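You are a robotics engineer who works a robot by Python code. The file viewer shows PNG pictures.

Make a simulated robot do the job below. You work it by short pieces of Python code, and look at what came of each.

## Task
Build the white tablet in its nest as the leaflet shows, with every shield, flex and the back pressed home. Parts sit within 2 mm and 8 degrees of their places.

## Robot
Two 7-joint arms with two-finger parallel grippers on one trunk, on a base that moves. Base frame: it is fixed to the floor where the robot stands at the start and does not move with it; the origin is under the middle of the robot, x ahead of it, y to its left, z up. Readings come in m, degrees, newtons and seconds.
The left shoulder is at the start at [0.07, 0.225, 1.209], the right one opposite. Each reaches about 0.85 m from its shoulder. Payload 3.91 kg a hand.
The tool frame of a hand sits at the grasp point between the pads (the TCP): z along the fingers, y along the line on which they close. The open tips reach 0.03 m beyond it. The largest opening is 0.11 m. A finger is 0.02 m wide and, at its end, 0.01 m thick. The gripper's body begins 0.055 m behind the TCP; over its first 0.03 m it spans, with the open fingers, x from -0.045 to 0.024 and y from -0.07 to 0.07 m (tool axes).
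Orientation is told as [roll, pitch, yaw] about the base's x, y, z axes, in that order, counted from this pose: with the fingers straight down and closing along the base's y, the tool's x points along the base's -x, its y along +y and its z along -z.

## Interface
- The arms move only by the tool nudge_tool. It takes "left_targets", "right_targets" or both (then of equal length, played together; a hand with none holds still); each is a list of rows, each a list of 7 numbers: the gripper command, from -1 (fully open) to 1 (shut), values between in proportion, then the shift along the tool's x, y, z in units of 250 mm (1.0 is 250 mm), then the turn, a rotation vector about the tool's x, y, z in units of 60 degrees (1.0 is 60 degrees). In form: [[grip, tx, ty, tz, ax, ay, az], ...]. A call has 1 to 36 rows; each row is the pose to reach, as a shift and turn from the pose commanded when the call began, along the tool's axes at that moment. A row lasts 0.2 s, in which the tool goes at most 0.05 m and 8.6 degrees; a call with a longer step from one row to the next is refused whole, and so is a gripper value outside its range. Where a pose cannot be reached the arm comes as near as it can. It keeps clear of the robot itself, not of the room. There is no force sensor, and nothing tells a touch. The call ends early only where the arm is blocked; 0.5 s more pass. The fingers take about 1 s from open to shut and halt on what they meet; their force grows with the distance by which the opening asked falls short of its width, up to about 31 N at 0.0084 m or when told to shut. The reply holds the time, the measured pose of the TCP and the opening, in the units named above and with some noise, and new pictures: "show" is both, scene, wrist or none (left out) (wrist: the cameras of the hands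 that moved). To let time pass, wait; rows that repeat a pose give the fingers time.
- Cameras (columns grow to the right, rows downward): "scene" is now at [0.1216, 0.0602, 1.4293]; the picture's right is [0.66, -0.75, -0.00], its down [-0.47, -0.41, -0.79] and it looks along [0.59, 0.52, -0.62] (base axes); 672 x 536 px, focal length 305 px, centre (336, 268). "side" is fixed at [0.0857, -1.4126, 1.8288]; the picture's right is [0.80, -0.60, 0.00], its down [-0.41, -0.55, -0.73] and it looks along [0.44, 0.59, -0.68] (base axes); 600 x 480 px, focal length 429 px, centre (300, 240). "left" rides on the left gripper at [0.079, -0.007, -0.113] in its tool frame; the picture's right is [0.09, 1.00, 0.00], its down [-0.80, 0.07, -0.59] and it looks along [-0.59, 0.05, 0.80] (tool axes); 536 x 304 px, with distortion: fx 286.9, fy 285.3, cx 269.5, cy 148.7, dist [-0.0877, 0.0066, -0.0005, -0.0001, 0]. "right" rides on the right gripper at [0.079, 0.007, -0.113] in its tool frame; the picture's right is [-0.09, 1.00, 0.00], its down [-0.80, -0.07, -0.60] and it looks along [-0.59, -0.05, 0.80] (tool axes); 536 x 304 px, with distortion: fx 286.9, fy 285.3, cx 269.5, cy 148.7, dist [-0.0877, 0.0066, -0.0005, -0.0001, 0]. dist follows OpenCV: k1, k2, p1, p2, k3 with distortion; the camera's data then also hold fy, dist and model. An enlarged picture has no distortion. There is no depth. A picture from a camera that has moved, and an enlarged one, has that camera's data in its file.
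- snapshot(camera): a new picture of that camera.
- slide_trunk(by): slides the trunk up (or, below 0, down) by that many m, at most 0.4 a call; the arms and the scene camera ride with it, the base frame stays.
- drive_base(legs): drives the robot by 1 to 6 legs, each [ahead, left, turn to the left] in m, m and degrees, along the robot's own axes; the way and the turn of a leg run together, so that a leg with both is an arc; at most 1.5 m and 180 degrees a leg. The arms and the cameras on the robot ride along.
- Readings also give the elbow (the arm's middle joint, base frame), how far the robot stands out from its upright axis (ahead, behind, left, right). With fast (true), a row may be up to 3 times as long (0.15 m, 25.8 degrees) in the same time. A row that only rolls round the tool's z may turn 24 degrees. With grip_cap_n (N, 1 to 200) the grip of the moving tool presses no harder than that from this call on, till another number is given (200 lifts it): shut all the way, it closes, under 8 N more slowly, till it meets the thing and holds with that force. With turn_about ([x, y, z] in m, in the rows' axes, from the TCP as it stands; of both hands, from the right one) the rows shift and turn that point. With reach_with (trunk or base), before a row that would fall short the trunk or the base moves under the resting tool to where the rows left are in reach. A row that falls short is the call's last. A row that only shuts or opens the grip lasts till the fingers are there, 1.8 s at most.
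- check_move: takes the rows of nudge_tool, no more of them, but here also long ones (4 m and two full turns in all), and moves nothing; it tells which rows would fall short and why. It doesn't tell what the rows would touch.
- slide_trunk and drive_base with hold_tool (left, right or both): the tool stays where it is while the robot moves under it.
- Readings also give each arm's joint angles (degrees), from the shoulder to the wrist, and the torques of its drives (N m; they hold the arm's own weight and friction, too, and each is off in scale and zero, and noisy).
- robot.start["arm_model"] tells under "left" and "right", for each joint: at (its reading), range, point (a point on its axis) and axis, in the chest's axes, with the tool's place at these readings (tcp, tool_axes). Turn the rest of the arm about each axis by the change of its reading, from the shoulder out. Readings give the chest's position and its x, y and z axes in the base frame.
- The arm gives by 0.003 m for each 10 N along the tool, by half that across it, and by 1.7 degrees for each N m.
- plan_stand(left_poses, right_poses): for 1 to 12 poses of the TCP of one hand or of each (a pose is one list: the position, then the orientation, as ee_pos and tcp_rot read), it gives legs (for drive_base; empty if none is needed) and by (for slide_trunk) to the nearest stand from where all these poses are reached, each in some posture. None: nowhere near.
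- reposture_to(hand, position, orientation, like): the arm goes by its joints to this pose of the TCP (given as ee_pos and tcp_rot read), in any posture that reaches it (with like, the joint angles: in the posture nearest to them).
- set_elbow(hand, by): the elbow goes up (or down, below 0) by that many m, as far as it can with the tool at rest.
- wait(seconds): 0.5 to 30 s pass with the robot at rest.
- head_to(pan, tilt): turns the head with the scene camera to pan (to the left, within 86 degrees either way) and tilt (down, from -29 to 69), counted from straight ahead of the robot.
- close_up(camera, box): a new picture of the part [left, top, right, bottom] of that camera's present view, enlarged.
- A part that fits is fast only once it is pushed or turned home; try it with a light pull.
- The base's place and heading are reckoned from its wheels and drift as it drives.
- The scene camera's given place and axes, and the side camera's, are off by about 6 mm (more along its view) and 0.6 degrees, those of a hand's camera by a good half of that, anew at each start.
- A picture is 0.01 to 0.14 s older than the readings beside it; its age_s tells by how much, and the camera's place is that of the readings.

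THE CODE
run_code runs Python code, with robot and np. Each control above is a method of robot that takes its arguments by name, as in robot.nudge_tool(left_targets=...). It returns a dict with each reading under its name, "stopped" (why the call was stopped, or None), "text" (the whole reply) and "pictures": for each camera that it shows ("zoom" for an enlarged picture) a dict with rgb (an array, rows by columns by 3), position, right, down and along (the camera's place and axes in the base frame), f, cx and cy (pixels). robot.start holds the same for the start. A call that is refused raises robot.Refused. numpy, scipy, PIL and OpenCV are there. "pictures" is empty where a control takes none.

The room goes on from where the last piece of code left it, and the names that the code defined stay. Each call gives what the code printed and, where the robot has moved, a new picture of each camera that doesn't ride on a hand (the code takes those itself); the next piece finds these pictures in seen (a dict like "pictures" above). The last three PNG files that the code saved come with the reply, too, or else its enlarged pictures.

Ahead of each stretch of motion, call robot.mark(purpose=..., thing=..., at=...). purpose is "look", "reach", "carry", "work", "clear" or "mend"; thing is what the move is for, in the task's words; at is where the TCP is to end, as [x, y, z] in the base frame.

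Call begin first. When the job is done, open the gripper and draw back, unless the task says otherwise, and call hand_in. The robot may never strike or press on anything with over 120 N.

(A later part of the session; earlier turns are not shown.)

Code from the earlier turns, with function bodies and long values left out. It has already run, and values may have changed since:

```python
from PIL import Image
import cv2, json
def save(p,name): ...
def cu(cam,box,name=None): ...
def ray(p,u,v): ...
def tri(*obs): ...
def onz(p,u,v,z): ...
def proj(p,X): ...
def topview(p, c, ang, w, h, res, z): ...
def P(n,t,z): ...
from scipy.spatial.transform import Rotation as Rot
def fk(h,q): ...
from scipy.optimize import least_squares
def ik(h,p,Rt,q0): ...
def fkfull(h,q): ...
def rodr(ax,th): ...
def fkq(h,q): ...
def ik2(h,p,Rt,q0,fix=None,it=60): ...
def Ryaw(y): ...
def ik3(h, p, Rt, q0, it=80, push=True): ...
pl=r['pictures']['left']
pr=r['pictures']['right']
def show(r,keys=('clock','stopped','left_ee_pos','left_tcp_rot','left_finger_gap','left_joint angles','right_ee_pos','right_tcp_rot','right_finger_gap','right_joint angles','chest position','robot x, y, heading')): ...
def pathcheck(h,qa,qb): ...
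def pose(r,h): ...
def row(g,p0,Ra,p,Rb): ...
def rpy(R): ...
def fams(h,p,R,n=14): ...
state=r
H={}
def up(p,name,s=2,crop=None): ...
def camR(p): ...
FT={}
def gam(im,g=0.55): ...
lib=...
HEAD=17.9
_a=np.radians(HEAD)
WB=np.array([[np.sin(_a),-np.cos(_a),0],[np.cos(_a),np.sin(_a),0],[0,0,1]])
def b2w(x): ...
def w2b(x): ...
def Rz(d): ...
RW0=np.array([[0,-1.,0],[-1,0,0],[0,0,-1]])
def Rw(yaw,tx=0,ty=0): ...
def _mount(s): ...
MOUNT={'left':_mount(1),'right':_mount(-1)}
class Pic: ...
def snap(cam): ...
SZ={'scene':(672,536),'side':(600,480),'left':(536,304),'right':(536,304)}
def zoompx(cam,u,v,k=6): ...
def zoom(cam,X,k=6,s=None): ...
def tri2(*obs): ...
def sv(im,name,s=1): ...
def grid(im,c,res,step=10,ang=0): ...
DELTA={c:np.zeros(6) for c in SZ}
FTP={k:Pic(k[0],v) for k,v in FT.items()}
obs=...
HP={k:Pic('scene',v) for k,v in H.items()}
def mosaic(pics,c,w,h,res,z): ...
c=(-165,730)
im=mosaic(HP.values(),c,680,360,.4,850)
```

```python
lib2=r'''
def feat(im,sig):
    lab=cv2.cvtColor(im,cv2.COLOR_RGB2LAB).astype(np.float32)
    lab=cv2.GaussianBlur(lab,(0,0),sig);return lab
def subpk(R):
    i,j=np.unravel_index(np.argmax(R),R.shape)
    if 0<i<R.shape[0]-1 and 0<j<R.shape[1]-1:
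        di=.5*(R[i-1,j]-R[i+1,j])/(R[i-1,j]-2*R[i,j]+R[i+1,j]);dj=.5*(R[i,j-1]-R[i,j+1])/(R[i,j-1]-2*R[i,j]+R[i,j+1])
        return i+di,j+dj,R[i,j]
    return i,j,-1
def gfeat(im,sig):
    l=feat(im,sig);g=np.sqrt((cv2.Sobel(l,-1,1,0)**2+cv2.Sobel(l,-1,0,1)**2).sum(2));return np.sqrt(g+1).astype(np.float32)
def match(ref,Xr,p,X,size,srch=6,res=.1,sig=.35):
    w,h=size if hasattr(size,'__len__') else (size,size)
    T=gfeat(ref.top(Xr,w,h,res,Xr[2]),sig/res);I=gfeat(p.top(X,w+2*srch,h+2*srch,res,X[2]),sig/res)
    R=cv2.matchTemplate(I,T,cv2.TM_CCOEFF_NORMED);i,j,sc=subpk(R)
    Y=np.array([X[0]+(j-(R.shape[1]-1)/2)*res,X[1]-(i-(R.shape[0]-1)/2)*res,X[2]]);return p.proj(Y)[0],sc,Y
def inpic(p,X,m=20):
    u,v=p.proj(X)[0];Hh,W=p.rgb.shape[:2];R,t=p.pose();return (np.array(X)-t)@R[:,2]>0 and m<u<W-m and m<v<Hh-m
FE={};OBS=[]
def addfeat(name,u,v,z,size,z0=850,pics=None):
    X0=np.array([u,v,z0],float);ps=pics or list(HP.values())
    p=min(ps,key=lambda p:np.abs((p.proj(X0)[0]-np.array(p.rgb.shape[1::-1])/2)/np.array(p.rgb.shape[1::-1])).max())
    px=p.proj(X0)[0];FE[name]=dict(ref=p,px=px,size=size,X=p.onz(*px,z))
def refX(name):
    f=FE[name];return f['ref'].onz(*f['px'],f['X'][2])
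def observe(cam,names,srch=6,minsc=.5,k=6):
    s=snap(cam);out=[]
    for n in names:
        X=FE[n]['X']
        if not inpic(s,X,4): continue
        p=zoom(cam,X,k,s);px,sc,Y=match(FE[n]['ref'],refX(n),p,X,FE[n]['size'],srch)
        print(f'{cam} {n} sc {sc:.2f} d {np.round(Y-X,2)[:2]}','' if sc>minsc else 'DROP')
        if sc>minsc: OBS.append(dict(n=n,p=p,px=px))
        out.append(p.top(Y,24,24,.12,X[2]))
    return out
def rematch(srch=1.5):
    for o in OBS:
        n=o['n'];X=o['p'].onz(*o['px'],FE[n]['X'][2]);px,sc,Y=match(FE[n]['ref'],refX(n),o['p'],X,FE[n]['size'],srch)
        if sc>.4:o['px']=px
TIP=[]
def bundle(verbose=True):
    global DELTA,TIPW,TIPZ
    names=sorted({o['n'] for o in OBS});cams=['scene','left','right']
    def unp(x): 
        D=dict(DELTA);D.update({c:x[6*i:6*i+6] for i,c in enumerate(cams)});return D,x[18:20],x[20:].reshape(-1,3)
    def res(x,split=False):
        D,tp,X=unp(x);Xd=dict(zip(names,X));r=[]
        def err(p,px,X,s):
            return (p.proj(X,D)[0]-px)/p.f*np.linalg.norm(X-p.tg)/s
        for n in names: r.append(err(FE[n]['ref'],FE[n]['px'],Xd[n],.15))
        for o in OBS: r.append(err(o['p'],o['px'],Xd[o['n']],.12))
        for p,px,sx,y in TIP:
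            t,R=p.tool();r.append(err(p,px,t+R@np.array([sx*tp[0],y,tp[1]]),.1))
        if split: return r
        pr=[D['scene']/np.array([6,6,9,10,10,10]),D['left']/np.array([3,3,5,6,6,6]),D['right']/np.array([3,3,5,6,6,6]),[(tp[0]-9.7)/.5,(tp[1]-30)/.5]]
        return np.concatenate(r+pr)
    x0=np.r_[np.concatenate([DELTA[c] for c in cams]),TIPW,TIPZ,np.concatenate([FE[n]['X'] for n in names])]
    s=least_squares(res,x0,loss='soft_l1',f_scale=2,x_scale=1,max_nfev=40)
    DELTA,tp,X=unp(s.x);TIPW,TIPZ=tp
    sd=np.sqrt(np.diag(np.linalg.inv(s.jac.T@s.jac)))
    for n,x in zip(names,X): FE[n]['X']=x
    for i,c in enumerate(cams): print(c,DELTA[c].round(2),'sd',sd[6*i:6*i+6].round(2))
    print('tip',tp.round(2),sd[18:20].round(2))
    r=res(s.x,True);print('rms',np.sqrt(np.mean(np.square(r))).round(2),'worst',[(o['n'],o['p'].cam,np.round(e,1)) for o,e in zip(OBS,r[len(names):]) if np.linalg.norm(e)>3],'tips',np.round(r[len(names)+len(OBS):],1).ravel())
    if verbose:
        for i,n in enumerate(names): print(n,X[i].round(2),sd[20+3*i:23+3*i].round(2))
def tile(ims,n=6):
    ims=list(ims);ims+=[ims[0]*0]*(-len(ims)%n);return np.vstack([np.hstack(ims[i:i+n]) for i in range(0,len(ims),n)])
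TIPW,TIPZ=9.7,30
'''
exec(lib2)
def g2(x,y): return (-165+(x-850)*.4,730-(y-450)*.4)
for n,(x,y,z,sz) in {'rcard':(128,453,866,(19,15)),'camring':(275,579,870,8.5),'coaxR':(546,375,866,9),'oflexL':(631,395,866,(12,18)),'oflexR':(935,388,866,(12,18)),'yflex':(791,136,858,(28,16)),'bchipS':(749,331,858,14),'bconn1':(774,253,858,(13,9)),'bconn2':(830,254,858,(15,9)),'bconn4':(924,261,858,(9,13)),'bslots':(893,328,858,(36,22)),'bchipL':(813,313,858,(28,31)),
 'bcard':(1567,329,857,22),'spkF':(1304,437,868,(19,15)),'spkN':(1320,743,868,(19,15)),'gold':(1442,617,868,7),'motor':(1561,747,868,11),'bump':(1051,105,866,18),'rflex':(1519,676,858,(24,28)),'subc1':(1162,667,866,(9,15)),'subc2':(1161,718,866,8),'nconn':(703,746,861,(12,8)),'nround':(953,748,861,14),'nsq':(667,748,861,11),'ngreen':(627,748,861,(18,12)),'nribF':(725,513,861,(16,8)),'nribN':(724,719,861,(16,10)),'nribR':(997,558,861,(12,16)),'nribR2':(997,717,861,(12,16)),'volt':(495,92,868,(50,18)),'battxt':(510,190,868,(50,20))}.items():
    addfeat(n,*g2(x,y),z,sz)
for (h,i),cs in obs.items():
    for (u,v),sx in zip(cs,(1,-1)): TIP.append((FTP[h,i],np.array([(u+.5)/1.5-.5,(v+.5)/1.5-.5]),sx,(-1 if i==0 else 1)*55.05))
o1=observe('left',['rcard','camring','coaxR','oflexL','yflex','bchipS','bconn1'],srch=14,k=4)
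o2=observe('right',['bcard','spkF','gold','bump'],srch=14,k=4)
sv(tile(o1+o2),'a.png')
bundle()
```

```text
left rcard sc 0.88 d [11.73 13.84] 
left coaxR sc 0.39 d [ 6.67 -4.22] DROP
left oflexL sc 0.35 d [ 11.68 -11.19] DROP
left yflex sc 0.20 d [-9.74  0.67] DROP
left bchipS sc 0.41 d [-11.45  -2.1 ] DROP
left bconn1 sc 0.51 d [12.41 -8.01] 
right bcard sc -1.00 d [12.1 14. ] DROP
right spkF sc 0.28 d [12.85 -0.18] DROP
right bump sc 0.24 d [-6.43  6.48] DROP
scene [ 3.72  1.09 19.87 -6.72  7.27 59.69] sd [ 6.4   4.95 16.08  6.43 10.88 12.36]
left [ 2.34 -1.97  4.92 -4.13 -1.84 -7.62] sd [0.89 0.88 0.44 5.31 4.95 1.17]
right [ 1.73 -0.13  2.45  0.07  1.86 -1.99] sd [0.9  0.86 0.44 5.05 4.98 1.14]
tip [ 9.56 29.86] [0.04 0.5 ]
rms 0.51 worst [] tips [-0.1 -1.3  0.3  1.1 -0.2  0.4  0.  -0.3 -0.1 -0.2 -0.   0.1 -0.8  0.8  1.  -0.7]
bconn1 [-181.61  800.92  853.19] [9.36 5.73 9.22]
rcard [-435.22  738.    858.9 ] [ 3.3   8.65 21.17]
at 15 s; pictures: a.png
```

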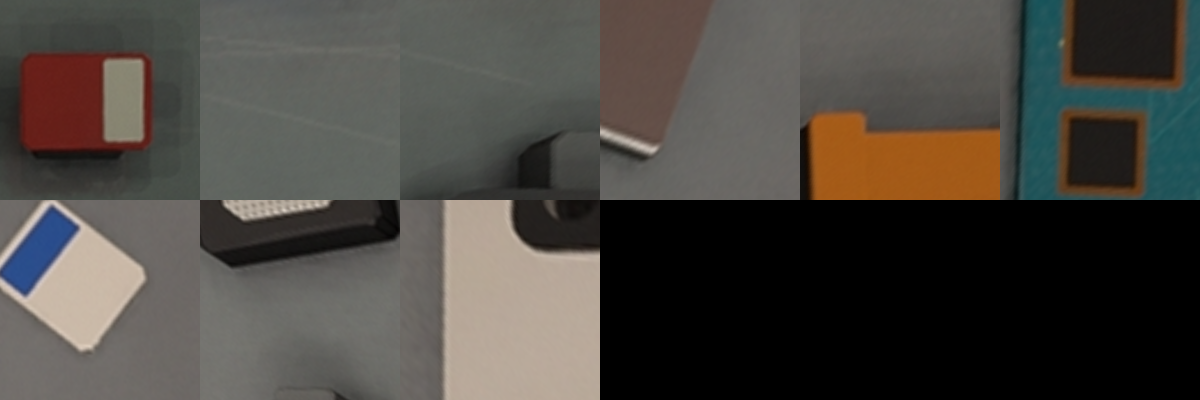

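```python
OBS.clear();DELTA['scene']=np.zeros(6)
for n,z in (('rcard',866),('bconn1',858)): FE[n]['X']=FE[n]['ref'].onz(*FE[n]['px'],z)
o1=observe('left',['rcard','coaxR','oflexL','yflex','bchipS'],srch=26,k=3)
o2=observe('right',['bcard','spkF','bump'],srch=26,k=3)
sv(tile(o1+o2),'a.png')
```

```text
left rcard sc 0.91 d [ 9.52 14.63] 
left coaxR sc 0.75 d [13.79 17.18] 
left oflexL sc 0.83 d [14.82 17.07] 
left yflex sc 0.75 d [21.01 22.99] 
left bchipS sc 0.96 d [18.07 18.72] 
right bcard sc 0.90 d [ 6.77 17.03] 
right spkF sc 0.96 d [ 9.41 15.1 ] 
right bump sc 0.86 d [ 1.95 18.1 ]
at 15 s; pictures: a.png
```

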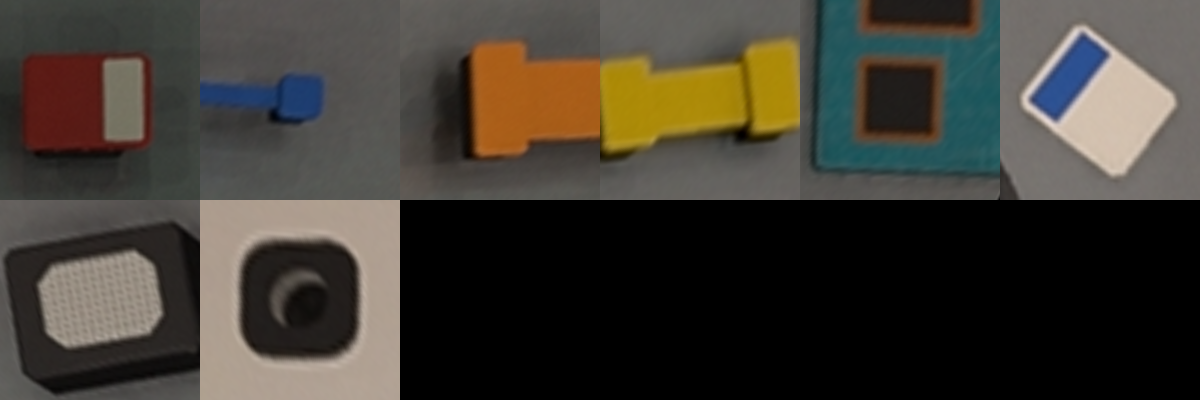

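```python
bundle(False);rematch();bundle()
```

```text
scene [ 4.25 -7.96 -4.57  7.17  5.85 -4.33] sd [5.13 4.68 2.95 6.16 5.74 1.46]
left [ 1.94 -0.74  5.14  4.14  0.3  -5.78] sd [0.87 0.75 0.43 4.38 4.85 1.18]
right [ 1.42 -1.44  2.34 -7.93  3.54 -0.9 ] sd [0.92 0.75 0.43 4.3  5.05 1.07]
tip [ 9.57 29.93] [0.05 0.49]
rms 0.54 worst [] tips [ 0.1 -0.8 -0.   2.8 -0.4 -0.5  0.3 -0.3 -0.3  0.4  0.2 -0.  -0.6  0.7  0.7 -1.5]
scene [ 4.45 -8.34 -4.99  6.73  5.32 -4.16] sd [5.15 4.71 2.97 6.2  5.75 1.46]
left [ 1.96 -0.77  5.13  3.95  0.14 -5.77] sd [0.87 0.75 0.43 4.38 4.85 1.18]
right [ 1.43 -1.46  2.34 -8.02  3.48 -0.92] sd [0.92 0.75 0.43 4.3  5.04 1.07]
tip [ 9.57 29.93] [0.05 0.49]
rms 0.54 worst [] tips [ 0.1 -0.7  0.   2.8 -0.4 -0.5  0.3 -0.3 -0.3  0.4  0.2 -0.  -0.6  0.7  0.7 -1.5]
bcard [128.29 787.1  865.81] [0.86 1.62 2.8 ]
bchipS [-197.14  784.22  866.84] [1.4  1.31 2.42]
bump [-77.79 870.07 873.35] [1.26 1.89 2.57]
coaxR [-275.82  762.36  873.68] [1.33 1.14 2.38]
oflexL [-242.53  754.77  873.62] [1.41 1.12 2.33]
rcard [-438.2   729.95  875.51] [0.67 1.38 3.75]
spkF [ 22.65 741.49 869.31] [1.2  1.16 2.2 ]
yflex [-180.5   861.04  868.08] [1.27 1.66 2.57]
at 15 s; pictures: none, as the robot has not moved
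```

```python
lib3=r'''
from scipy.spatial.transform import Slerp
def meas(h): return snap(h).tool()
def ypr(R):
    yaw=np.degrees(np.arctan2(R[0,0],-R[1,0]));rv=np.degrees(Rot.from_matrix(Rw(yaw).T@R).as_rotvec());return np.array([yaw,rv[0],rv[1]])
def gcmd(gap): return float(np.clip(1-gap/55.05,-1,1))
def plan(h,wps,blend=12):
    """wps: dicts p (TCP, mm), yaw (unwrapped deg), tilt (tx,ty), gap (mm), v (mm/s); smooth rows from the commanded pose"""
    c=CMD[h];S=[np.r_[c['p'],c['yaw'],c['tilt'],c['gap']]];V=[]
    for w in wps:
        l=S[-1];S.append(np.r_[w.get('p',l[:3]),w.get('yaw',l[3]),w.get('tilt',l[4:6]),w.get('gap',l[6])]);V.append(w.get('v',190))
    S=np.array(S,float);T=[0]
    for i,v in enumerate(V):
        d=S[i+1]-S[i];T.append(T[-1]+max(np.linalg.norm(d[:3])/v,np.linalg.norm(d[3:6])/40,abs(d[6])/100,.05))
    T=np.array(T);dt=.01;tt_=np.arange(-.3,T[-1]+.3+dt,dt)
    X=np.stack([np.interp(tt_,T,S[:,k]) for k in range(7)],1)
    k=int(blend*2)+1 if T[-1]>.25 else 1;ker=np.ones(k)/k
    X=np.stack([np.convolve(np.r_[[X[0,j]]*(k//2),X[:,j],[X[-1,j]]*(k//2)],ker,'valid') for j in range(7)],1)
    t0=-(k//2)*dt;t1=T[-1]+(k//2)*dt;n=max(1,int(np.ceil((t1-t0)/.2-1e-6)))
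    ts=t0+(t1-t0)*np.arange(1,n+1)/n
    out=np.stack([np.interp(ts,tt_,X[:,j]) for j in range(7)],1);out[-1]=S[-1];return out
def rows(h,X):
    c=CMD[h];Ra=Rw(c['yaw'],*c['tilt'])
    return [[gcmd(x[6])]+[float(v) for v in Ra.T@(x[:3]-c['p'])/250]+[float(v) for v in Rot.from_matrix(Ra.T@Rw(x[3],x[4],x[5])).as_rotvec()/np.radians(60)] for x in X]
def setcmd(h,x): CMD[h]=dict(p=np.array(x[:3]),yaw=float(x[3]),tilt=np.array(x[4:6]),gap=float(x[6]))
def report(h,r=None):
    r=r or state;x,R=meas(h);c=CMD[h];y=ypr(R);y[0]=c['yaw']+(y[0]-c['yaw']+180)%360-180
    print(f"{h} t={r['clock']} tcp {x.round(2)} ypr {y.round(2)} meas-cmd {(x-c['p']).round(2)} {(y-np.r_[c['yaw'],c['tilt']]).round(2)} gap {r[h+'_finger_gap']*1000:.1f} q {np.round(r[h+'_joint angles']).astype(int)} chestz {r['chest position'][2]:.3f}",('STOPPED '+str(r['stopped'])) if r['stopped'] else '')
    return x,y
def run(X,cap=None,check=True,quiet=False):
    """X: {hand: rows of states}"""
    global state
    n=max(len(x) for x in X.values());X={h:np.vstack([x]+[x[-1:]]*(n-len(x))) for h,x in X.items()}
    nch=int(np.ceil(n/36));ln=int(np.ceil(n/nch))
    for i in range(0,n,ln):
        kw={h+'_targets':rows(h,x[i:i+ln]) for h,x in X.items()}
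        if check:
            t=robot.check_move(**kw)['text']
            if 'every row is in reach' not in t: raise RuntimeError(t)
        if cap: kw['grip_cap_n']=cap
        state=robot.nudge_tool(**kw)
        for h,x in X.items(): setcmd(h,x[i:i+ln][-1])
        if state['stopped']: print(state['text']);raise RuntimeError('stopped')
    if not quiet:
        for h in X: report(h)
    return state
def go(h,*wps,cap=None,hold=0,check=True,quiet=False,blend=12):
    X=plan(h,wps,blend);X=np.vstack([X]+[X[-1:]]*hold);return run({h:X},cap,check,quiet)
def mark(purpose,thing,p): robot.mark(purpose=purpose,thing=thing,at=[round(float(v),4) for v in w2b(p)])
'''
exec(lib3)
CMD={}
for h in ('left','right'):
    x,R=meas(h);y=ypr(R);CMD[h]=dict(p=x,yaw=y[0],tilt=y[1:],gap=110.1);print(CMD[h])
p=[-235,668,965]
print(plan('left',[dict(p=p,yaw=-2,tilt=(0,0),gap=94)]).round(1))
mark('reach','main board',[-165,798,896])
go('left',dict(p=p,yaw=-2,tilt=(0,0),gap=94))
sv(snap('left'),'a.png',2)
```

```text
{'p': array([-482.8421,  701.9621, 1029.8793]), 'yaw': np.float64(0.025541348607563654), 'tilt': array([0.0022, 0.0874]), 'gap': 110.1}
{'p': array([ 218.1604,  681.9924, 1029.81  ]), 'yaw': np.float64(-0.13953890059378574), 'tilt': array([0.0377, 0.0687]), 'gap': 110.1}
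[[-470.7  700.3 1026.7   -0.1    0.     0.1  109.3]
 [-439.9  696.1 1018.6   -0.3    0.     0.1  107.3]
 [-407.5  691.6 1010.2   -0.6    0.     0.1  105.2]
 [-375.1  687.2 1001.7   -0.9    0.     0.   103.1]
 [-342.7  682.8  993.2   -1.1    0.     0.   101. ]
 [-310.3  678.3  984.7   -1.4    0.     0.    98.9]
 [-277.9  673.9  976.2   -1.6    0.     0.    96.8]
 [-247.2  669.7  968.2   -1.9    0.     0.    94.8]
 [-235.   668.   965.    -2.     0.     0.    94. ]]
left t=18.2 tcp [-233.61  666.18  964.91] ypr [-1.9  -0.22 -0.06] meas-cmd [ 1.39 -1.82 -0.09] [ 0.1  -0.22 -0.06] gap 94.1 q [  94   33 -115  108  -68   -4  162] chestz 1.333
at 18 s; pictures: scene, side, a.png
```

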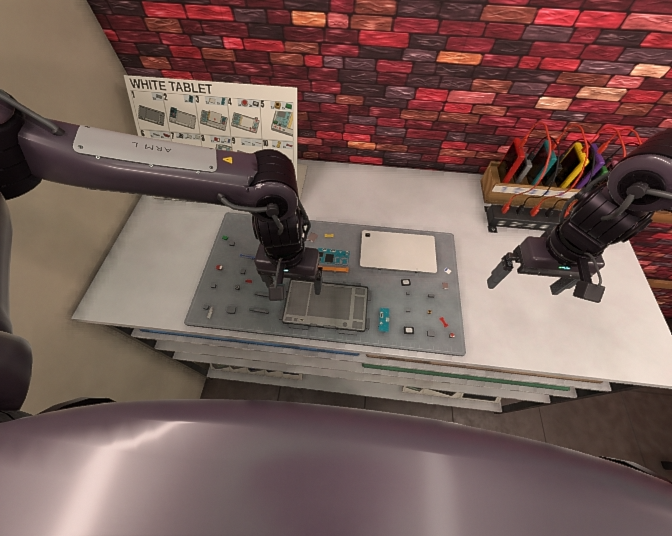

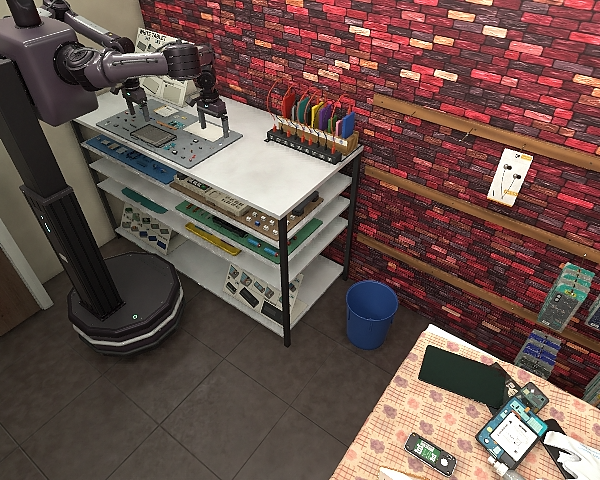

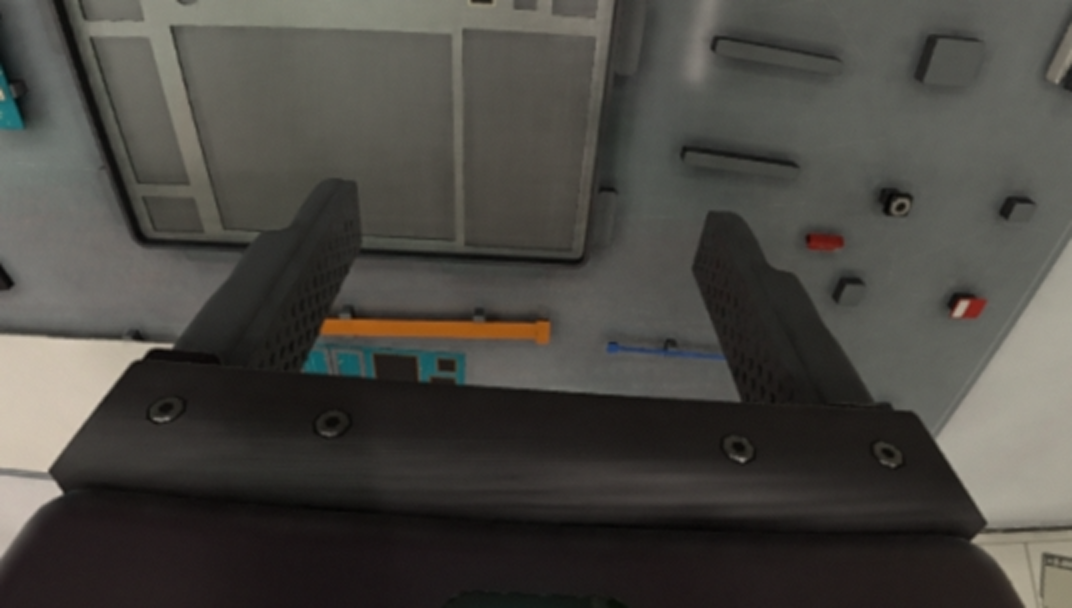

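```python
seenn={o['n'] for o in OBS}
for n,f in FE.items():
    if n not in seenn: f['X']=f['ref'].onz(*f['px'],f['X'][2]+8)
o1=observe('left',['rcard','camring','coaxR','oflexL','bchipS','nribF','nribN','nribR','nribR2'],srch=7,k=5)
sv(tile(o1),'a.png')
bundle(False);rematch();bundle()
N1=[zoom('left',X,3) for X in ([-235,665,870],[-235,705,870],[-100,660,870])]
sv(np.vstack([p.rgb for p in N1[:2]]),'b.png',2)
```

```text
left rcard sc 0.93 d [ 2.88 -1.03] 
left camring sc 0.88 d [ 1.63 -0.19] 
left coaxR sc 0.87 d [ 0.36 -0.45] 
left oflexL sc 0.92 d [ 0.23 -0.23] 
left bchipS sc 0.94 d [ 0.07 -0.02] 
left nribF sc 0.93 d [0.53 0.34] 
left nribN sc 0.93 d [0.6  0.31] 
left nribR sc 0.95 d [0.67 0.75] 
left nribR2 sc 0.95 d [0.83 0.63] 
scene [ 2.31 -4.77 -1.35 11.76  8.19 -5.58] sd [2.28 2.63 1.33 3.62 3.1  0.58]
left [ 2.36 -1.15  5.03  1.49 -2.23 -4.97] sd [0.3  0.54 0.43 2.89 1.67 0.32]
right [  1.72  -1.87   2.28 -10.73   1.93  -1.44] sd [0.88 0.54 0.43 2.75 4.86 0.97]
tip [ 9.59 29.89] [0.04 0.5 ]
rms 0.6 worst [] tips [-0.2  0.2  0.4  3.8 -0.4 -1.1  0.4 -0.6 -0.6  0.   0.3 -0.3 -0.5  0.8  0.7 -1.1]
scene [ 2.26 -4.72 -1.29 11.83  8.25 -5.58] sd [2.28 2.62 1.33 3.62 3.1  0.58]
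left [ 2.36 -1.14  5.03  1.51 -2.2  -4.97] sd [0.3  0.54 0.43 2.89 1.67 0.32]
right [  1.72  -1.86   2.28 -10.67   1.95  -1.43] sd [0.88 0.54 0.43 2.75 4.86 0.97]
tip [ 9.59 29.89] [0.04 0.5 ]
rms 0.59 worst [] tips [-0.2  0.2  0.4  3.8 -0.4 -1.1  0.4 -0.6 -0.6  0.   0.3 -0.2 -0.5  0.8  0.7 -1.1]
bcard [127.98 788.81 864.05] [0.62 1.06 1.99]
bchipS [-196.85  783.99  867.47] [0.19 0.47 0.72]
bump [-78.03 870.99 872.81] [0.41 1.53 2.23]
camring [-378.75  680.37  877.02] [0.57 0.47 0.9 ]
coaxR [-275.24  762.44  873.66] [0.22 0.37 0.61]
nribF [-205.73  710.18  870.64] [0.14 0.55 1.01]
nribN [-206.    629.25  870.07] [0.14 0.29 1.  ]
nribR [-99.12 692.89 870.98] [0.29 0.39 0.78]
nribR2 [-99.06 630.3  870.83] [0.29 0.27 0.76]
oflexL [-242.07  754.72  873.82] [0.19 0.39 0.64]
rcard [-437.61  731.19  873.07] [0.24 0.34 0.57]
spkF [ 22.15 742.52 868.12] [0.5  0.8  1.59]
yflex [-180.32  860.52  869.13] [0.32 0.57 0.88]
at 18 s; pictures: a.png, b.png
```

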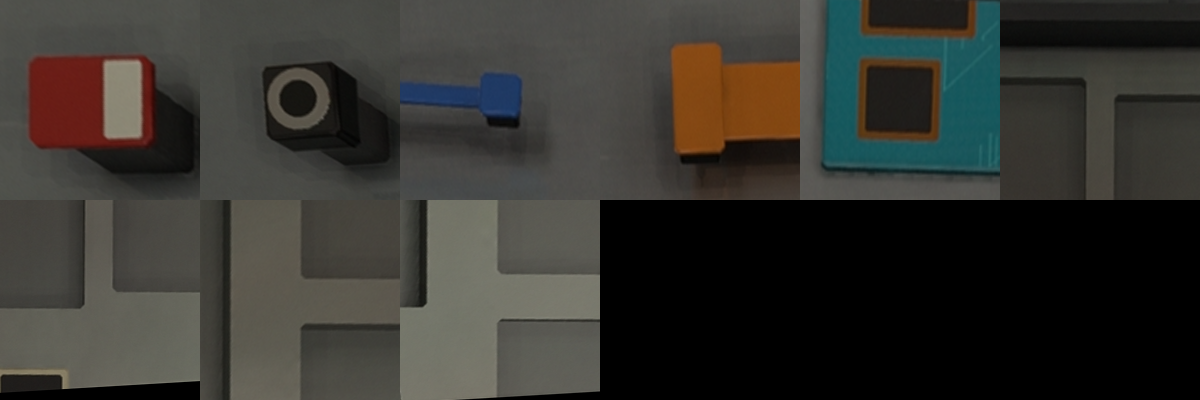

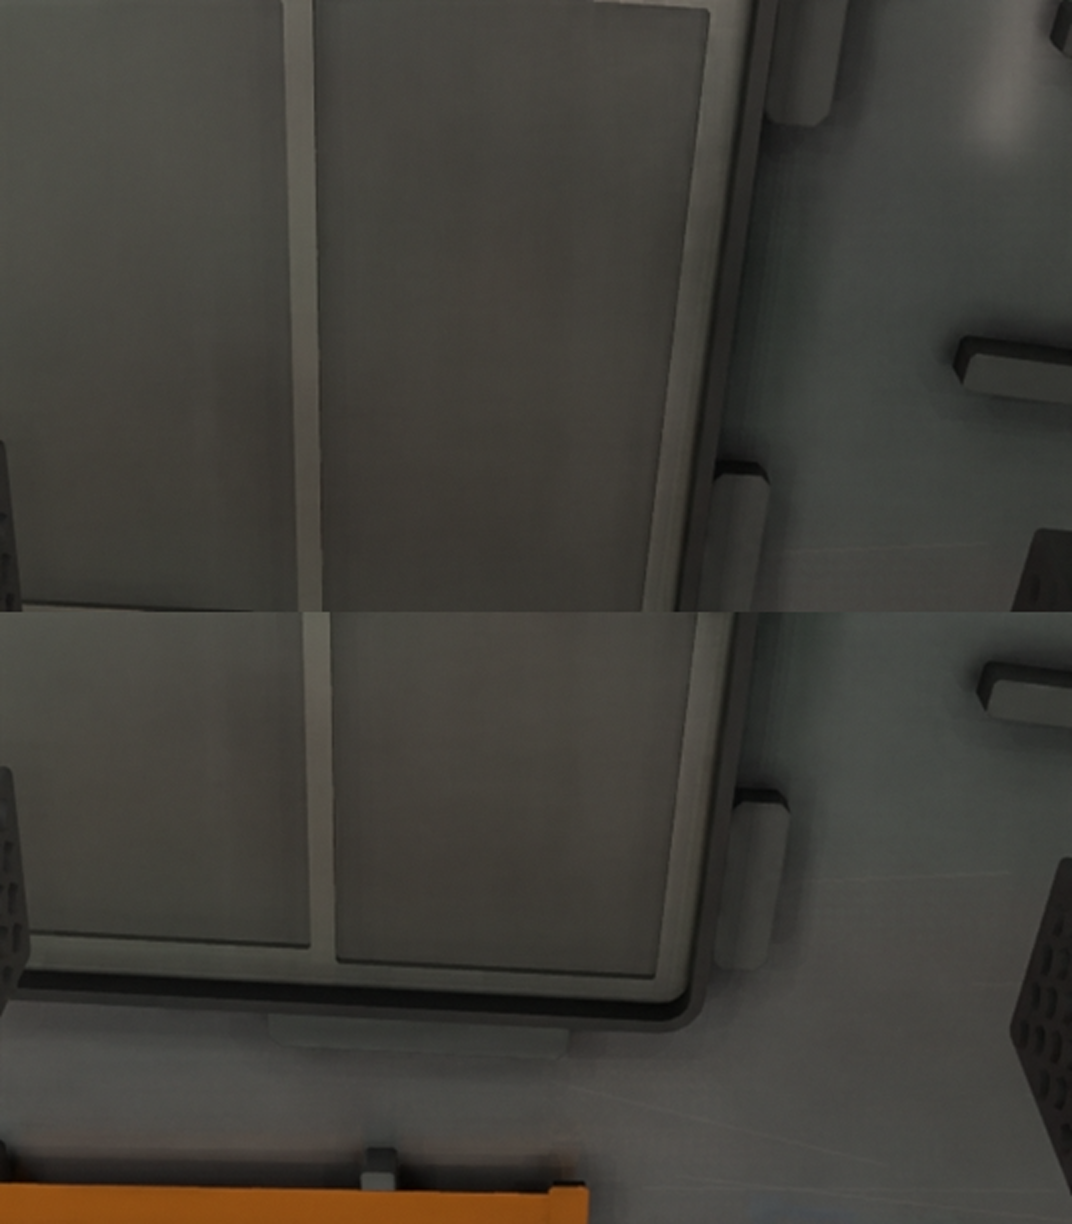

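```python
lib4=r'''
from scipy.ndimage import map_coordinates
def corners(r,z):
    cu_,cv_,w,h,a=r;R=Rz(a);return np.array([np.array([cu_,cv_,z])+sx*w/2*R[:,0]+sy*h/2*R[:,1] for sx,sy in ((-1,-1),(1,-1),(1,1),(-1,1))])
def sample(p,X,chan=None):
    if not hasattr(p,'lab'): p.lab=cv2.GaussianBlur(cv2.cvtColor(p.rgb.astype(np.float32)/255,cv2.COLOR_RGB2LAB),(0,0),.8)
    uv=p.proj(X.reshape(-1,3));Hh,W=p.rgb.shape[:2];ok=(uv[:,0]>2)&(uv[:,0]<W-3)&(uv[:,1]>2)&(uv[:,1]<Hh-3)
    v=np.stack([map_coordinates(p.lab[...,c],[uv[:,1],uv[:,0]],order=1,mode='nearest') for c in range(3)],-1)
    return v.reshape(X.shape[:-1]+(3,)),ok.reshape(X.shape[:-1])
def fitrect(pics,r,z,srch=1.5,wl=1.,sign=0,edges='LRNF',fix=None,frac=.8,zb=None,it=2,quiet=False,spans=None):
    """rect (u,v,w,h,ang) at height z. sign +1: inside brighter, -1: darker. zb: use the lower edge at zb where a side faces the camera"""
    if isinstance(pics,Pic): pics=[pics]
    r=np.array(r,float)
    for k in range(it):
        R=Rz(r[4]);A=[];b=[];E=[]
        for e,(nrm,tan,hw,hl,col) in dict(L=(-R[:,0],R[:,1],r[2]/2,r[3]/2,2),R=(R[:,0],R[:,1],r[2]/2,r[3]/2,2),N=(-R[:,1],R[:,0],r[3]/2,r[2]/2,3),F=(R[:,1],R[:,0],r[3]/2,r[2]/2,3)).items():
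            if e not in edges: continue
            a0,a1=(spans or {}).get(e,(-frac,frac));ns=10;s=(a0+(a1-a0)*(np.arange(ns*5)+.5)/(ns*5))*hl;d=np.arange(-srch,srch+.001,.04)
            for p in pics:
                c0=np.array([r[0],r[1],z])+nrm*hw
                if zb is not None and (p.tg-c0)@nrm>0: c0[2]=zb
                v,ok=sample(p,c0+s[:,None,None]*tan+d[None,:,None]*nrm)
                v=v.reshape(ns,5,-1,3).mean(1);ok=ok.reshape(ns,-1).all(1);sm=s.reshape(ns,5).mean(1)
                g=cv2.GaussianBlur(np.gradient(v,axis=1).astype(np.float32),(9,1),2)
                G=-sign*g[...,0] if sign else np.sqrt((wl*g[...,0])**2+g[...,1]**2+g[...,2]**2)
                for i in np.where(ok)[0]:
                    j=np.argmax(G[i])
                    if 0<j<len(d)-1:
                        a=np.zeros(5);a[:2]=nrm[:2];a[col]=.5;a[4]=sm[i]*np.cross([0,0,1],tan)@nrm*np.pi/180;A.append(a);b.append(d[j]);E.append(e)
        A=np.array(A);b=np.array(b);free=[i for i in range(5) if i not in (fix or [])];w=np.ones(len(b))
        for _ in range(12):
            x=np.zeros(5);Af=A[:,free]*w[:,None];x[free]=np.linalg.solve(Af.T@Af+1e-6*np.eye(len(free)),Af.T@(b*w));e=b-A@x;w=1/np.sqrt(1+(e/.08)**2)
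        r=r+x;srch=max(.5,srch/2)
    E=np.array(E)
    if not quiet: print('rect',r.round(2),'res',{k:(int((E==k).sum()),round(float(np.median(np.abs(e[E==k]))),2)) for k in sorted(set(E.tolist()))})
    return r
def view(pics,c,w,h,res,z,rects=(),g=.7,step=0,pts=()):
    if isinstance(pics,Pic): pics=[pics]
    im=np.ascontiguousarray(gam(mosaic(pics,c,w,h,res,z),g));Hh,W=im.shape[:2]
    if step: im=grid(im,c,res,step)
    def px(X): 
        X=np.array([pics[0].onz(*pics[0].proj(x)[0],z) for x in np.atleast_2d(X)]);return np.stack([(X[:,0]-c[0])/res+W/2,-(X[:,1]-c[1])/res+Hh/2],1)
    cols=[(255,0,255),(0,255,0),(255,255,0),(0,200,255)]
    for i,rr in enumerate(rects):
        r_,z_=(rr,z) if len(rr)==5 else rr
        cv2.polylines(im,[np.round(px(corners(r_,z_))*16).astype(np.int32)],True,cols[i%4],1,cv2.LINE_AA,4)
    for X in pts:
        q=px(X)[0];cv2.drawMarker(im,(int(round(q[0])),int(round(q[1]))),(255,255,0),cv2.MARKER_CROSS,9,1)
    return im
'''
exec(lib4)
s=snap('left');N2=[zoom('left',[u,v,870.7],4,s) for u in (-250,-195,-140,-90) for v in (630,665,705)]
pk_board=fitrect(N2,[-230,671,45,84.5,-.3],870.7,2,sign=-1)
pk_bat=fitrect(N2,[-155,670,97,81,-.3],870.7,2,sign=-1)
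sv(view(N2,(-165,668),210,130,.14,870.7,[pk_board,pk_bat],step=10),'a.png')
bd=fitrect(HP['board'],[-163,796,82,44,-2.5],867.4,3,wl=0)
sv(view(HP['board'],(-163,790),120,90,.12,867.4,[bd],step=10),'b.png')
```

```text
rect [-230.06  670.63   44.77   84.7    -0.38] res {'F': (20, 0.04), 'L': (16, 0.0), 'N': (17, 0.0), 'R': (34, 0.0)}
rect [-155.92  670.2    96.91   80.74   -0.39] res {'F': (15, 0.04), 'L': (31, 0.0), 'N': (18, 0.0), 'R': (39, 0.0)}
rect [-161.55  796.75   80.     44.34   -1.89] res {'F': (8, 0.03), 'L': (10, 0.04), 'N': (10, 0.03), 'R': (9, 0.04)}
at 18 s; pictures: a.png, b.png
```

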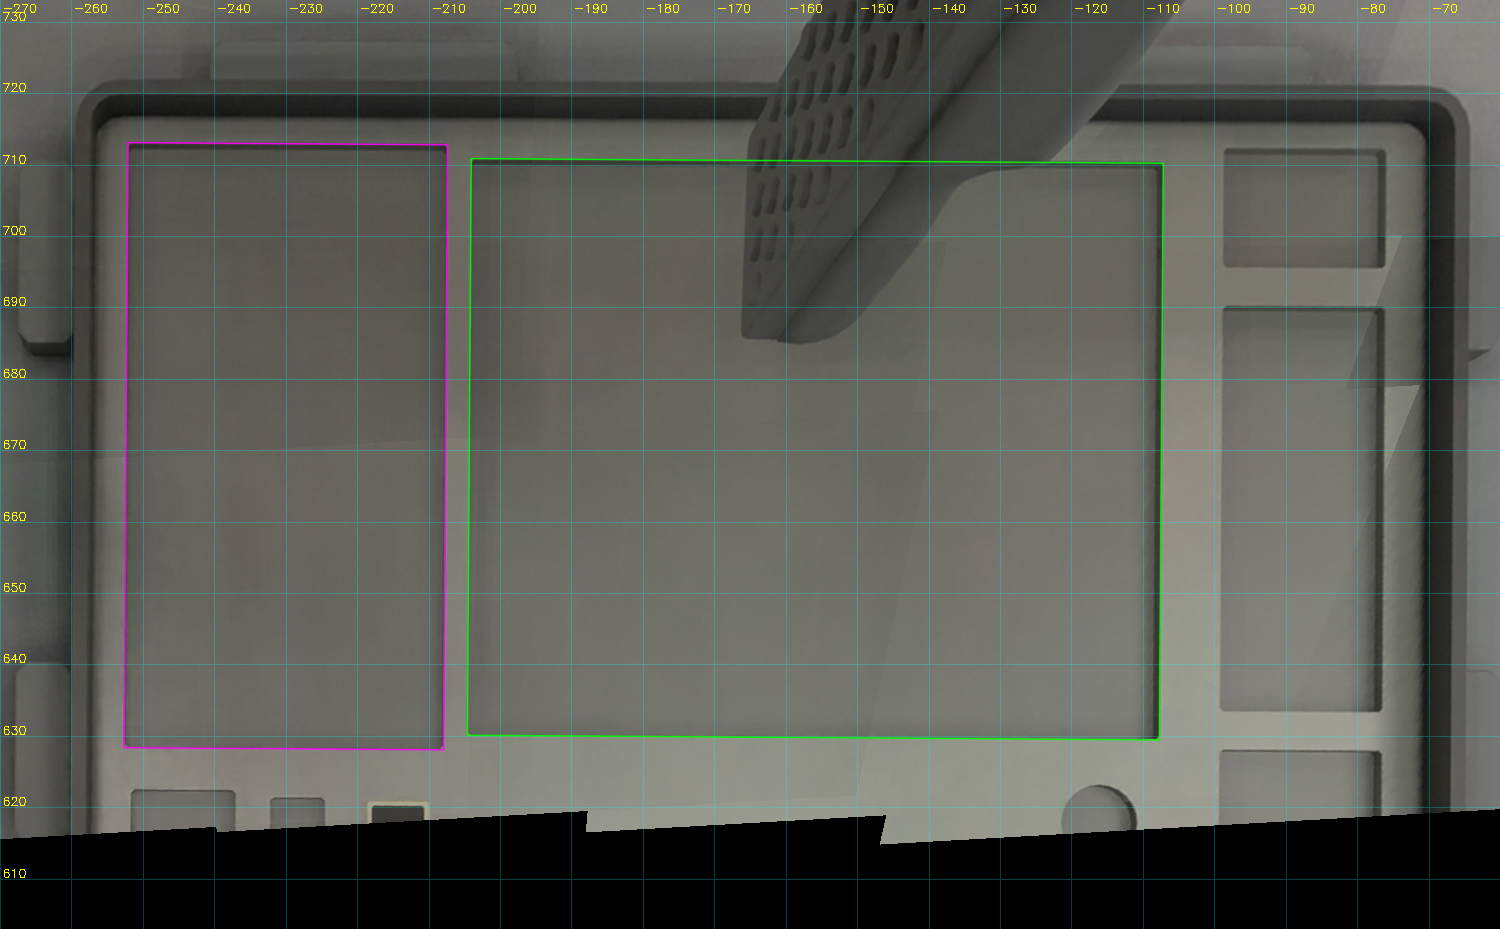

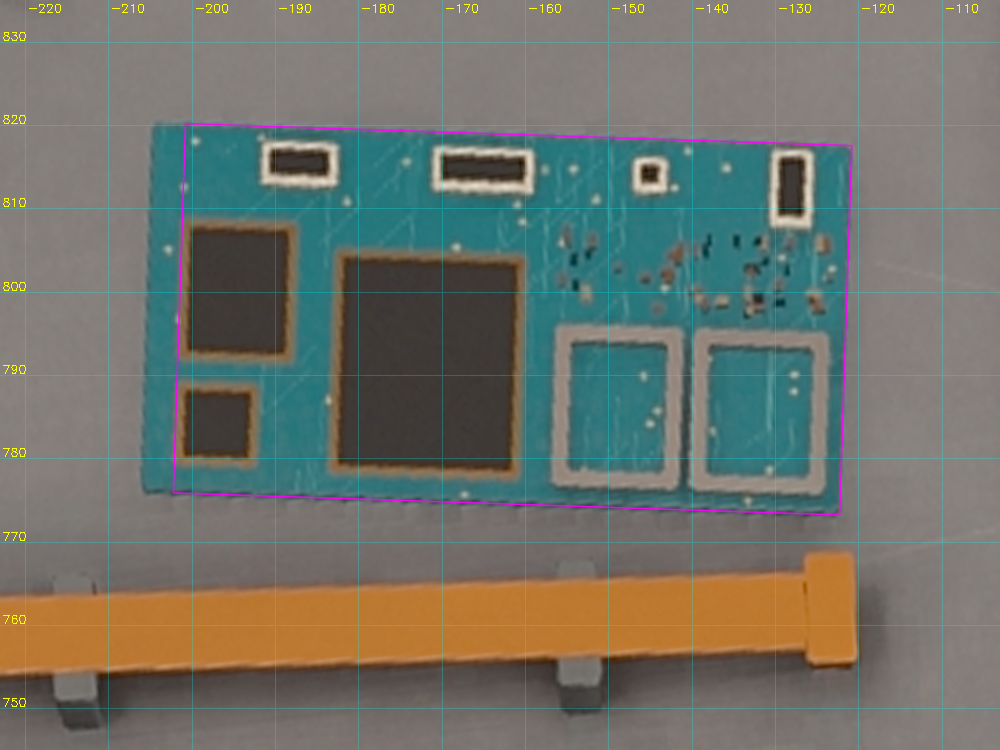

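```python
bd=fitrect(HP['board'],[-163.4,796.9,83.8,44.2,-1.9],867.4,1,wl=0)
go('left',dict(p=[-164.3,798.3,912],yaw=-2,gap=94))
o1=observe('left',['bchipS','bconn1','bconn2','bconn4','bslots','bchipL','oflexL','oflexR','yflex','bump','coaxR'],srch=4,k=4)
sv(tile(o1),'a.png');sv(snap('left'),'b.png',2)
bundle(False);rematch();bundle()
```

```text
rect [-163.54  796.82   83.98   44.34   -1.84] res {'F': (10, 0.03), 'L': (10, 0.02), 'N': (10, 0.03), 'R': (10, 0.02)}
left t=19.9 tcp [-164.09  796.48  911.35] ypr [-2.01 -0.33  0.07] meas-cmd [ 0.21 -1.82 -0.65] [-0.01 -0.33  0.07] gap 94.1 q [  86    7 -118   63  -63    8  147] chestz 1.333 
left bchipS sc 0.95 d [-1.45 -0.77] 
left bconn1 sc 0.95 d [-1.42 -0.79] 
left bconn2 sc 0.93 d [-1.31 -0.78] 
left bconn4 sc 0.95 d [-1.09 -0.72] 
left bslots sc 0.87 d [-1.22 -1.01] 
left bchipL sc 0.95 d [-1.43 -0.78] 
left oflexL sc 0.83 d [-1.54 -0.57] 
left oflexR sc 0.87 d [-1.77 -0.36] 
left yflex sc 0.93 d [-1.32 -1.19] 
left bump sc -1.00 d [-4.   0.3] DROP
left coaxR sc 0.63 d [-1.13 -0.64] 
scene [ 4.23 -3.44  3.16 13.03  3.73 -5.17] sd [1.73 1.94 0.9  2.55 2.23 0.59]
left [ 2.1  -0.58  5.05  4.95 -0.77 -4.63] sd [0.17 0.34 0.42 1.05 0.93 0.34]
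right [ 1.89 -0.91  2.37 -4.87  1.06 -1.95] sd [0.87 0.4  0.43 1.57 4.81 0.95]
tip [ 9.57 29.85] [0.04 0.5 ]
rms 1.52 worst [('coaxR', 'left', array([6.5, 1.3])), ('oflexL', 'left', array([7.5, 1.1])), ('bchipS', 'left', array([8.2, 0.4])), ('oflexL', 'left', array([-3.5, -1.1]))] tips [ 0.1  0.2  0.2  3.9 -0.6 -1.1  0.4 -0.6 -0.4 -0.2  0.  -0.2 -0.7  0.7  0.9 -0.9]
scene [ 4.21 -3.47  3.15 12.99  3.76 -5.19] sd [1.73 1.94 0.9  2.55 2.23 0.59]
left [ 2.1  -0.57  5.05  4.96 -0.75 -4.64] sd [0.17 0.34 0.42 1.05 0.93 0.34]
right [ 1.88 -0.9   2.37 -4.81  1.1  -1.93] sd [0.87 0.4  0.43 1.57 4.81 0.95]
tip [ 9.57 29.85] [0.04 0.5 ]
rms 1.52 worst [('coaxR', 'left', array([6.5, 1.3])), ('oflexL', 'left', array([7.5, 1.1])), ('bchipS', 'left', array([8.2, 0.4])), ('oflexL', 'left', array([-3.5, -1.1]))] tips [ 0.1  0.2  0.2  3.9 -0.6 -1.1  0.4 -0.6 -0.4 -0.2  0.  -0.2 -0.7  0.7  0.9 -0.9]
bcard [126.48 791.5  858.2 ] [0.56 0.97 1.62]
bchipL [-173.1   790.34  867.81] [0.16 0.75 1.54]
bchipS [-198.03  783.04  867.9 ] [0.13 0.17 0.6 ]
bconn1 [-188.2   812.83  869.51] [0.42 1.65 2.67]
bconn2 [-166.35  812.62  869.42] [0.2  2.39 3.84]
bconn4 [-129.56  810.29  869.09] [0.17 0.57 1.05]
bslots [-141.64  783.93  868.82] [0.13 0.43 1.02]
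bump [-79.95 872.09 869.72] [0.25 1.52 2.12]
camring [-378.93  680.17  877.02] [0.53 0.37 0.87]
coaxR [-275.99  761.62  874.16] [0.16 0.11 0.54]
nribF [-206.25  708.04  873.89] [0.13 0.48 1.  ]
nribN [-206.4   628.45  872.87] [0.15 0.24 1.03]
nribR [-100.81  691.5   873.28] [0.22 0.24 0.68]
nribR2 [-100.62  629.66  873.17] [0.26 0.15 0.67]
oflexL [-243.04  753.91  874.41] [0.17 0.13 0.56]
oflexR [-125.02  757.34  874.13] [0.15 0.21 0.73]
rcard [-437.74  730.81  873.09] [0.15 0.2  0.54]
spkF [ 20.2  743.3  864.81] [0.38 0.79 1.5 ]
yflex [-181.68  859.24  869.29] [0.12 0.25 0.66]
at 20 s; pictures: scene, side, a.png, b.png
```

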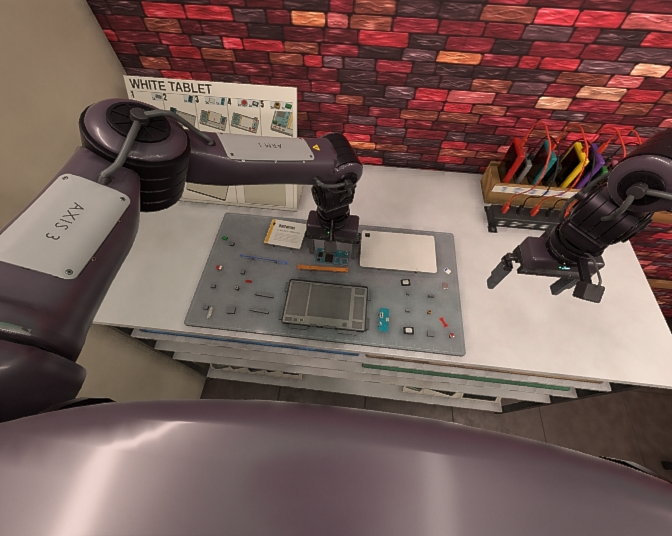

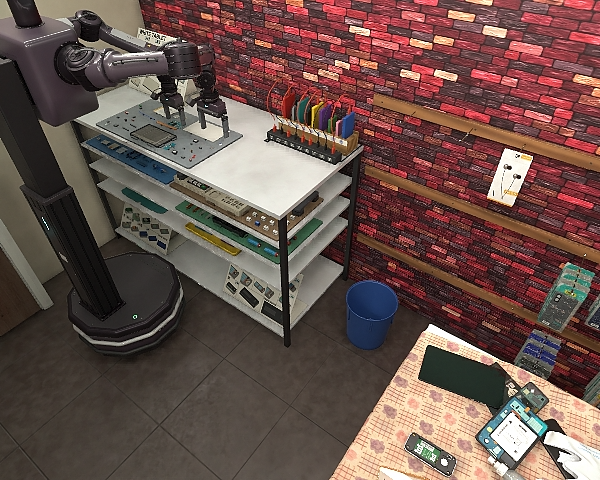

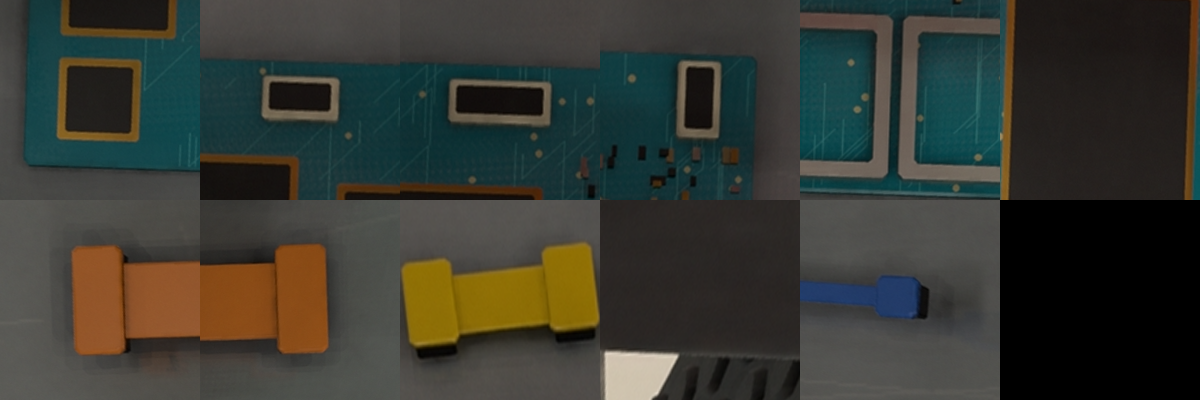

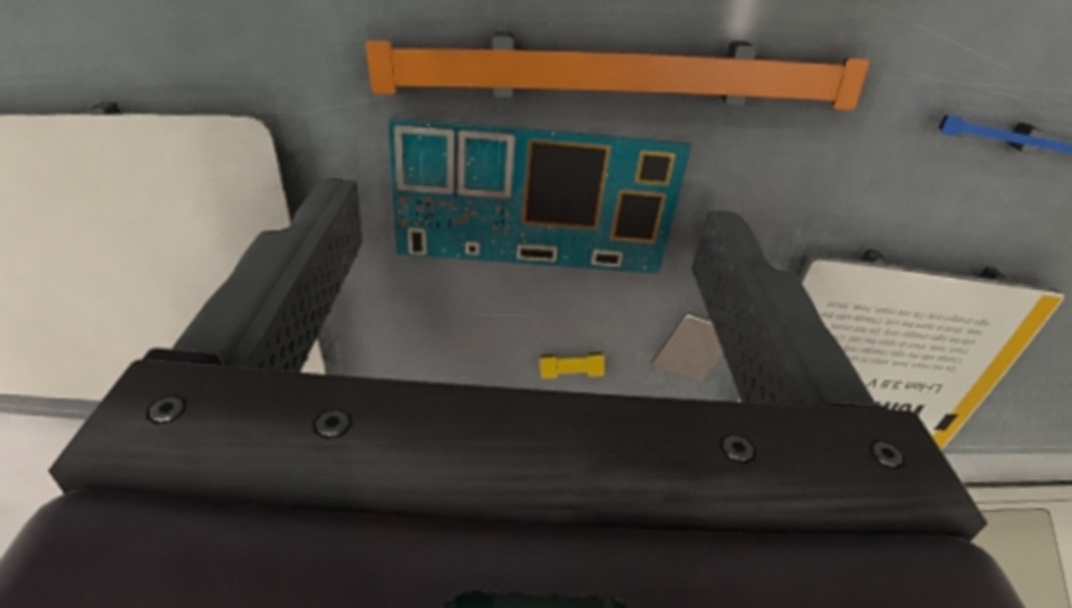

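```python
show(state);print(state['chest axes'])
print('right now',meas('right')[0],ypr(meas('right')[1]),'before',CMD['right'])
s=snap('scene');print('scene now',s.tg,'before',HP['nest'].tg,Rot.from_matrix(s.Rg@HP['nest'].Rg.T).as_rotvec()*1000)
for n in ['spkN','nconn','rcard','bcard']:
    X=refX(n);p=zoom('scene',X);px,sc,Y=match(FE[n]['ref'],X,p,X,FE[n]['size'],3);print('scene',n,round(sc,2),Y-X)
for o in OBS:
    if o['p'].cam=='right':
        n=o['n'];X=o['p'].onz(*o['px'],FE[n]['X'][2]);p=zoom('right',X,3);px,sc,Y=match(o['p'],X,p,X,FE[n]['size'],3);print('right',n,round(sc,2),Y-X)
print('left ee',b2w(state['left_ee_pos']),meas('left')[0],'right ee',b2w(state['right_ee_pos']))
```

```text
clock 19.9
stopped None
left_ee_pos [0.707, 0.4007, 0.9111]
left_tcp_rot [0.2, 0.2, 15.8]
left_finger_gap 0.0941
left_joint angles [86.0, 7.0, -117.6, 63.4, -62.9, 8.3, 147.4]
right_ee_pos [0.7155, 0.0024, 1.0296]
right_tcp_rot [0.0, 0.1, 17.9]
right_finger_gap 0.1101
right_joint angles [112.6, 65.4, -125.1, 110.1, -73.3, 3.6, 132.5]
chest position [0.2093, 0.1839, 1.3327]
robot x, y, heading [0.2056, 0.1834, 18.0]
[[0.9515, 0.3076, -0.0044], [-0.3076, 0.9515, 0.0016], [0.0047, -0.0001, 1.0]]
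right now [ 219.4381  682.1767 1029.9151] [-0.0624  0.0652 -0.0777] before {'p': array([ 218.1604,  681.9924, 1029.81  ]), 'yaw': np.float64(-0.13953890059378574), 'tilt': array([0.0377, 0.0687]), 'gap': 110.1}
scene now [-117.9976  376.8069 1522.5   ] before [-120.5492  375.7395 1526.2   ] [-0.7484  1.7125 -0.0948]
scene spkN 0.98 [-0.1399 -0.0938  0.    ]
scene nconn 0.97 [-0.127 -0.091  0.   ]
scene rcard 0.98 [-0.0834 -0.0639  0.    ]
scene bcard 0.99 [-0.1168 -0.0369  0.    ]
right bcard 0.97 [0.0618 0.9873 0.    ]
right spkF 0.99 [0.0445 0.591  0.    ]
right bump 0.99 [-0.4469  0.8278  0.    ]
left ee [-164.0027  795.935   911.1   ] [-164.0945  796.4776  911.3498] right ee [ 217.6298  681.6035 1029.6   ]
at 20 s; pictures: 178_zoom.png, 180_zoom.png, 182_zoom.png
```

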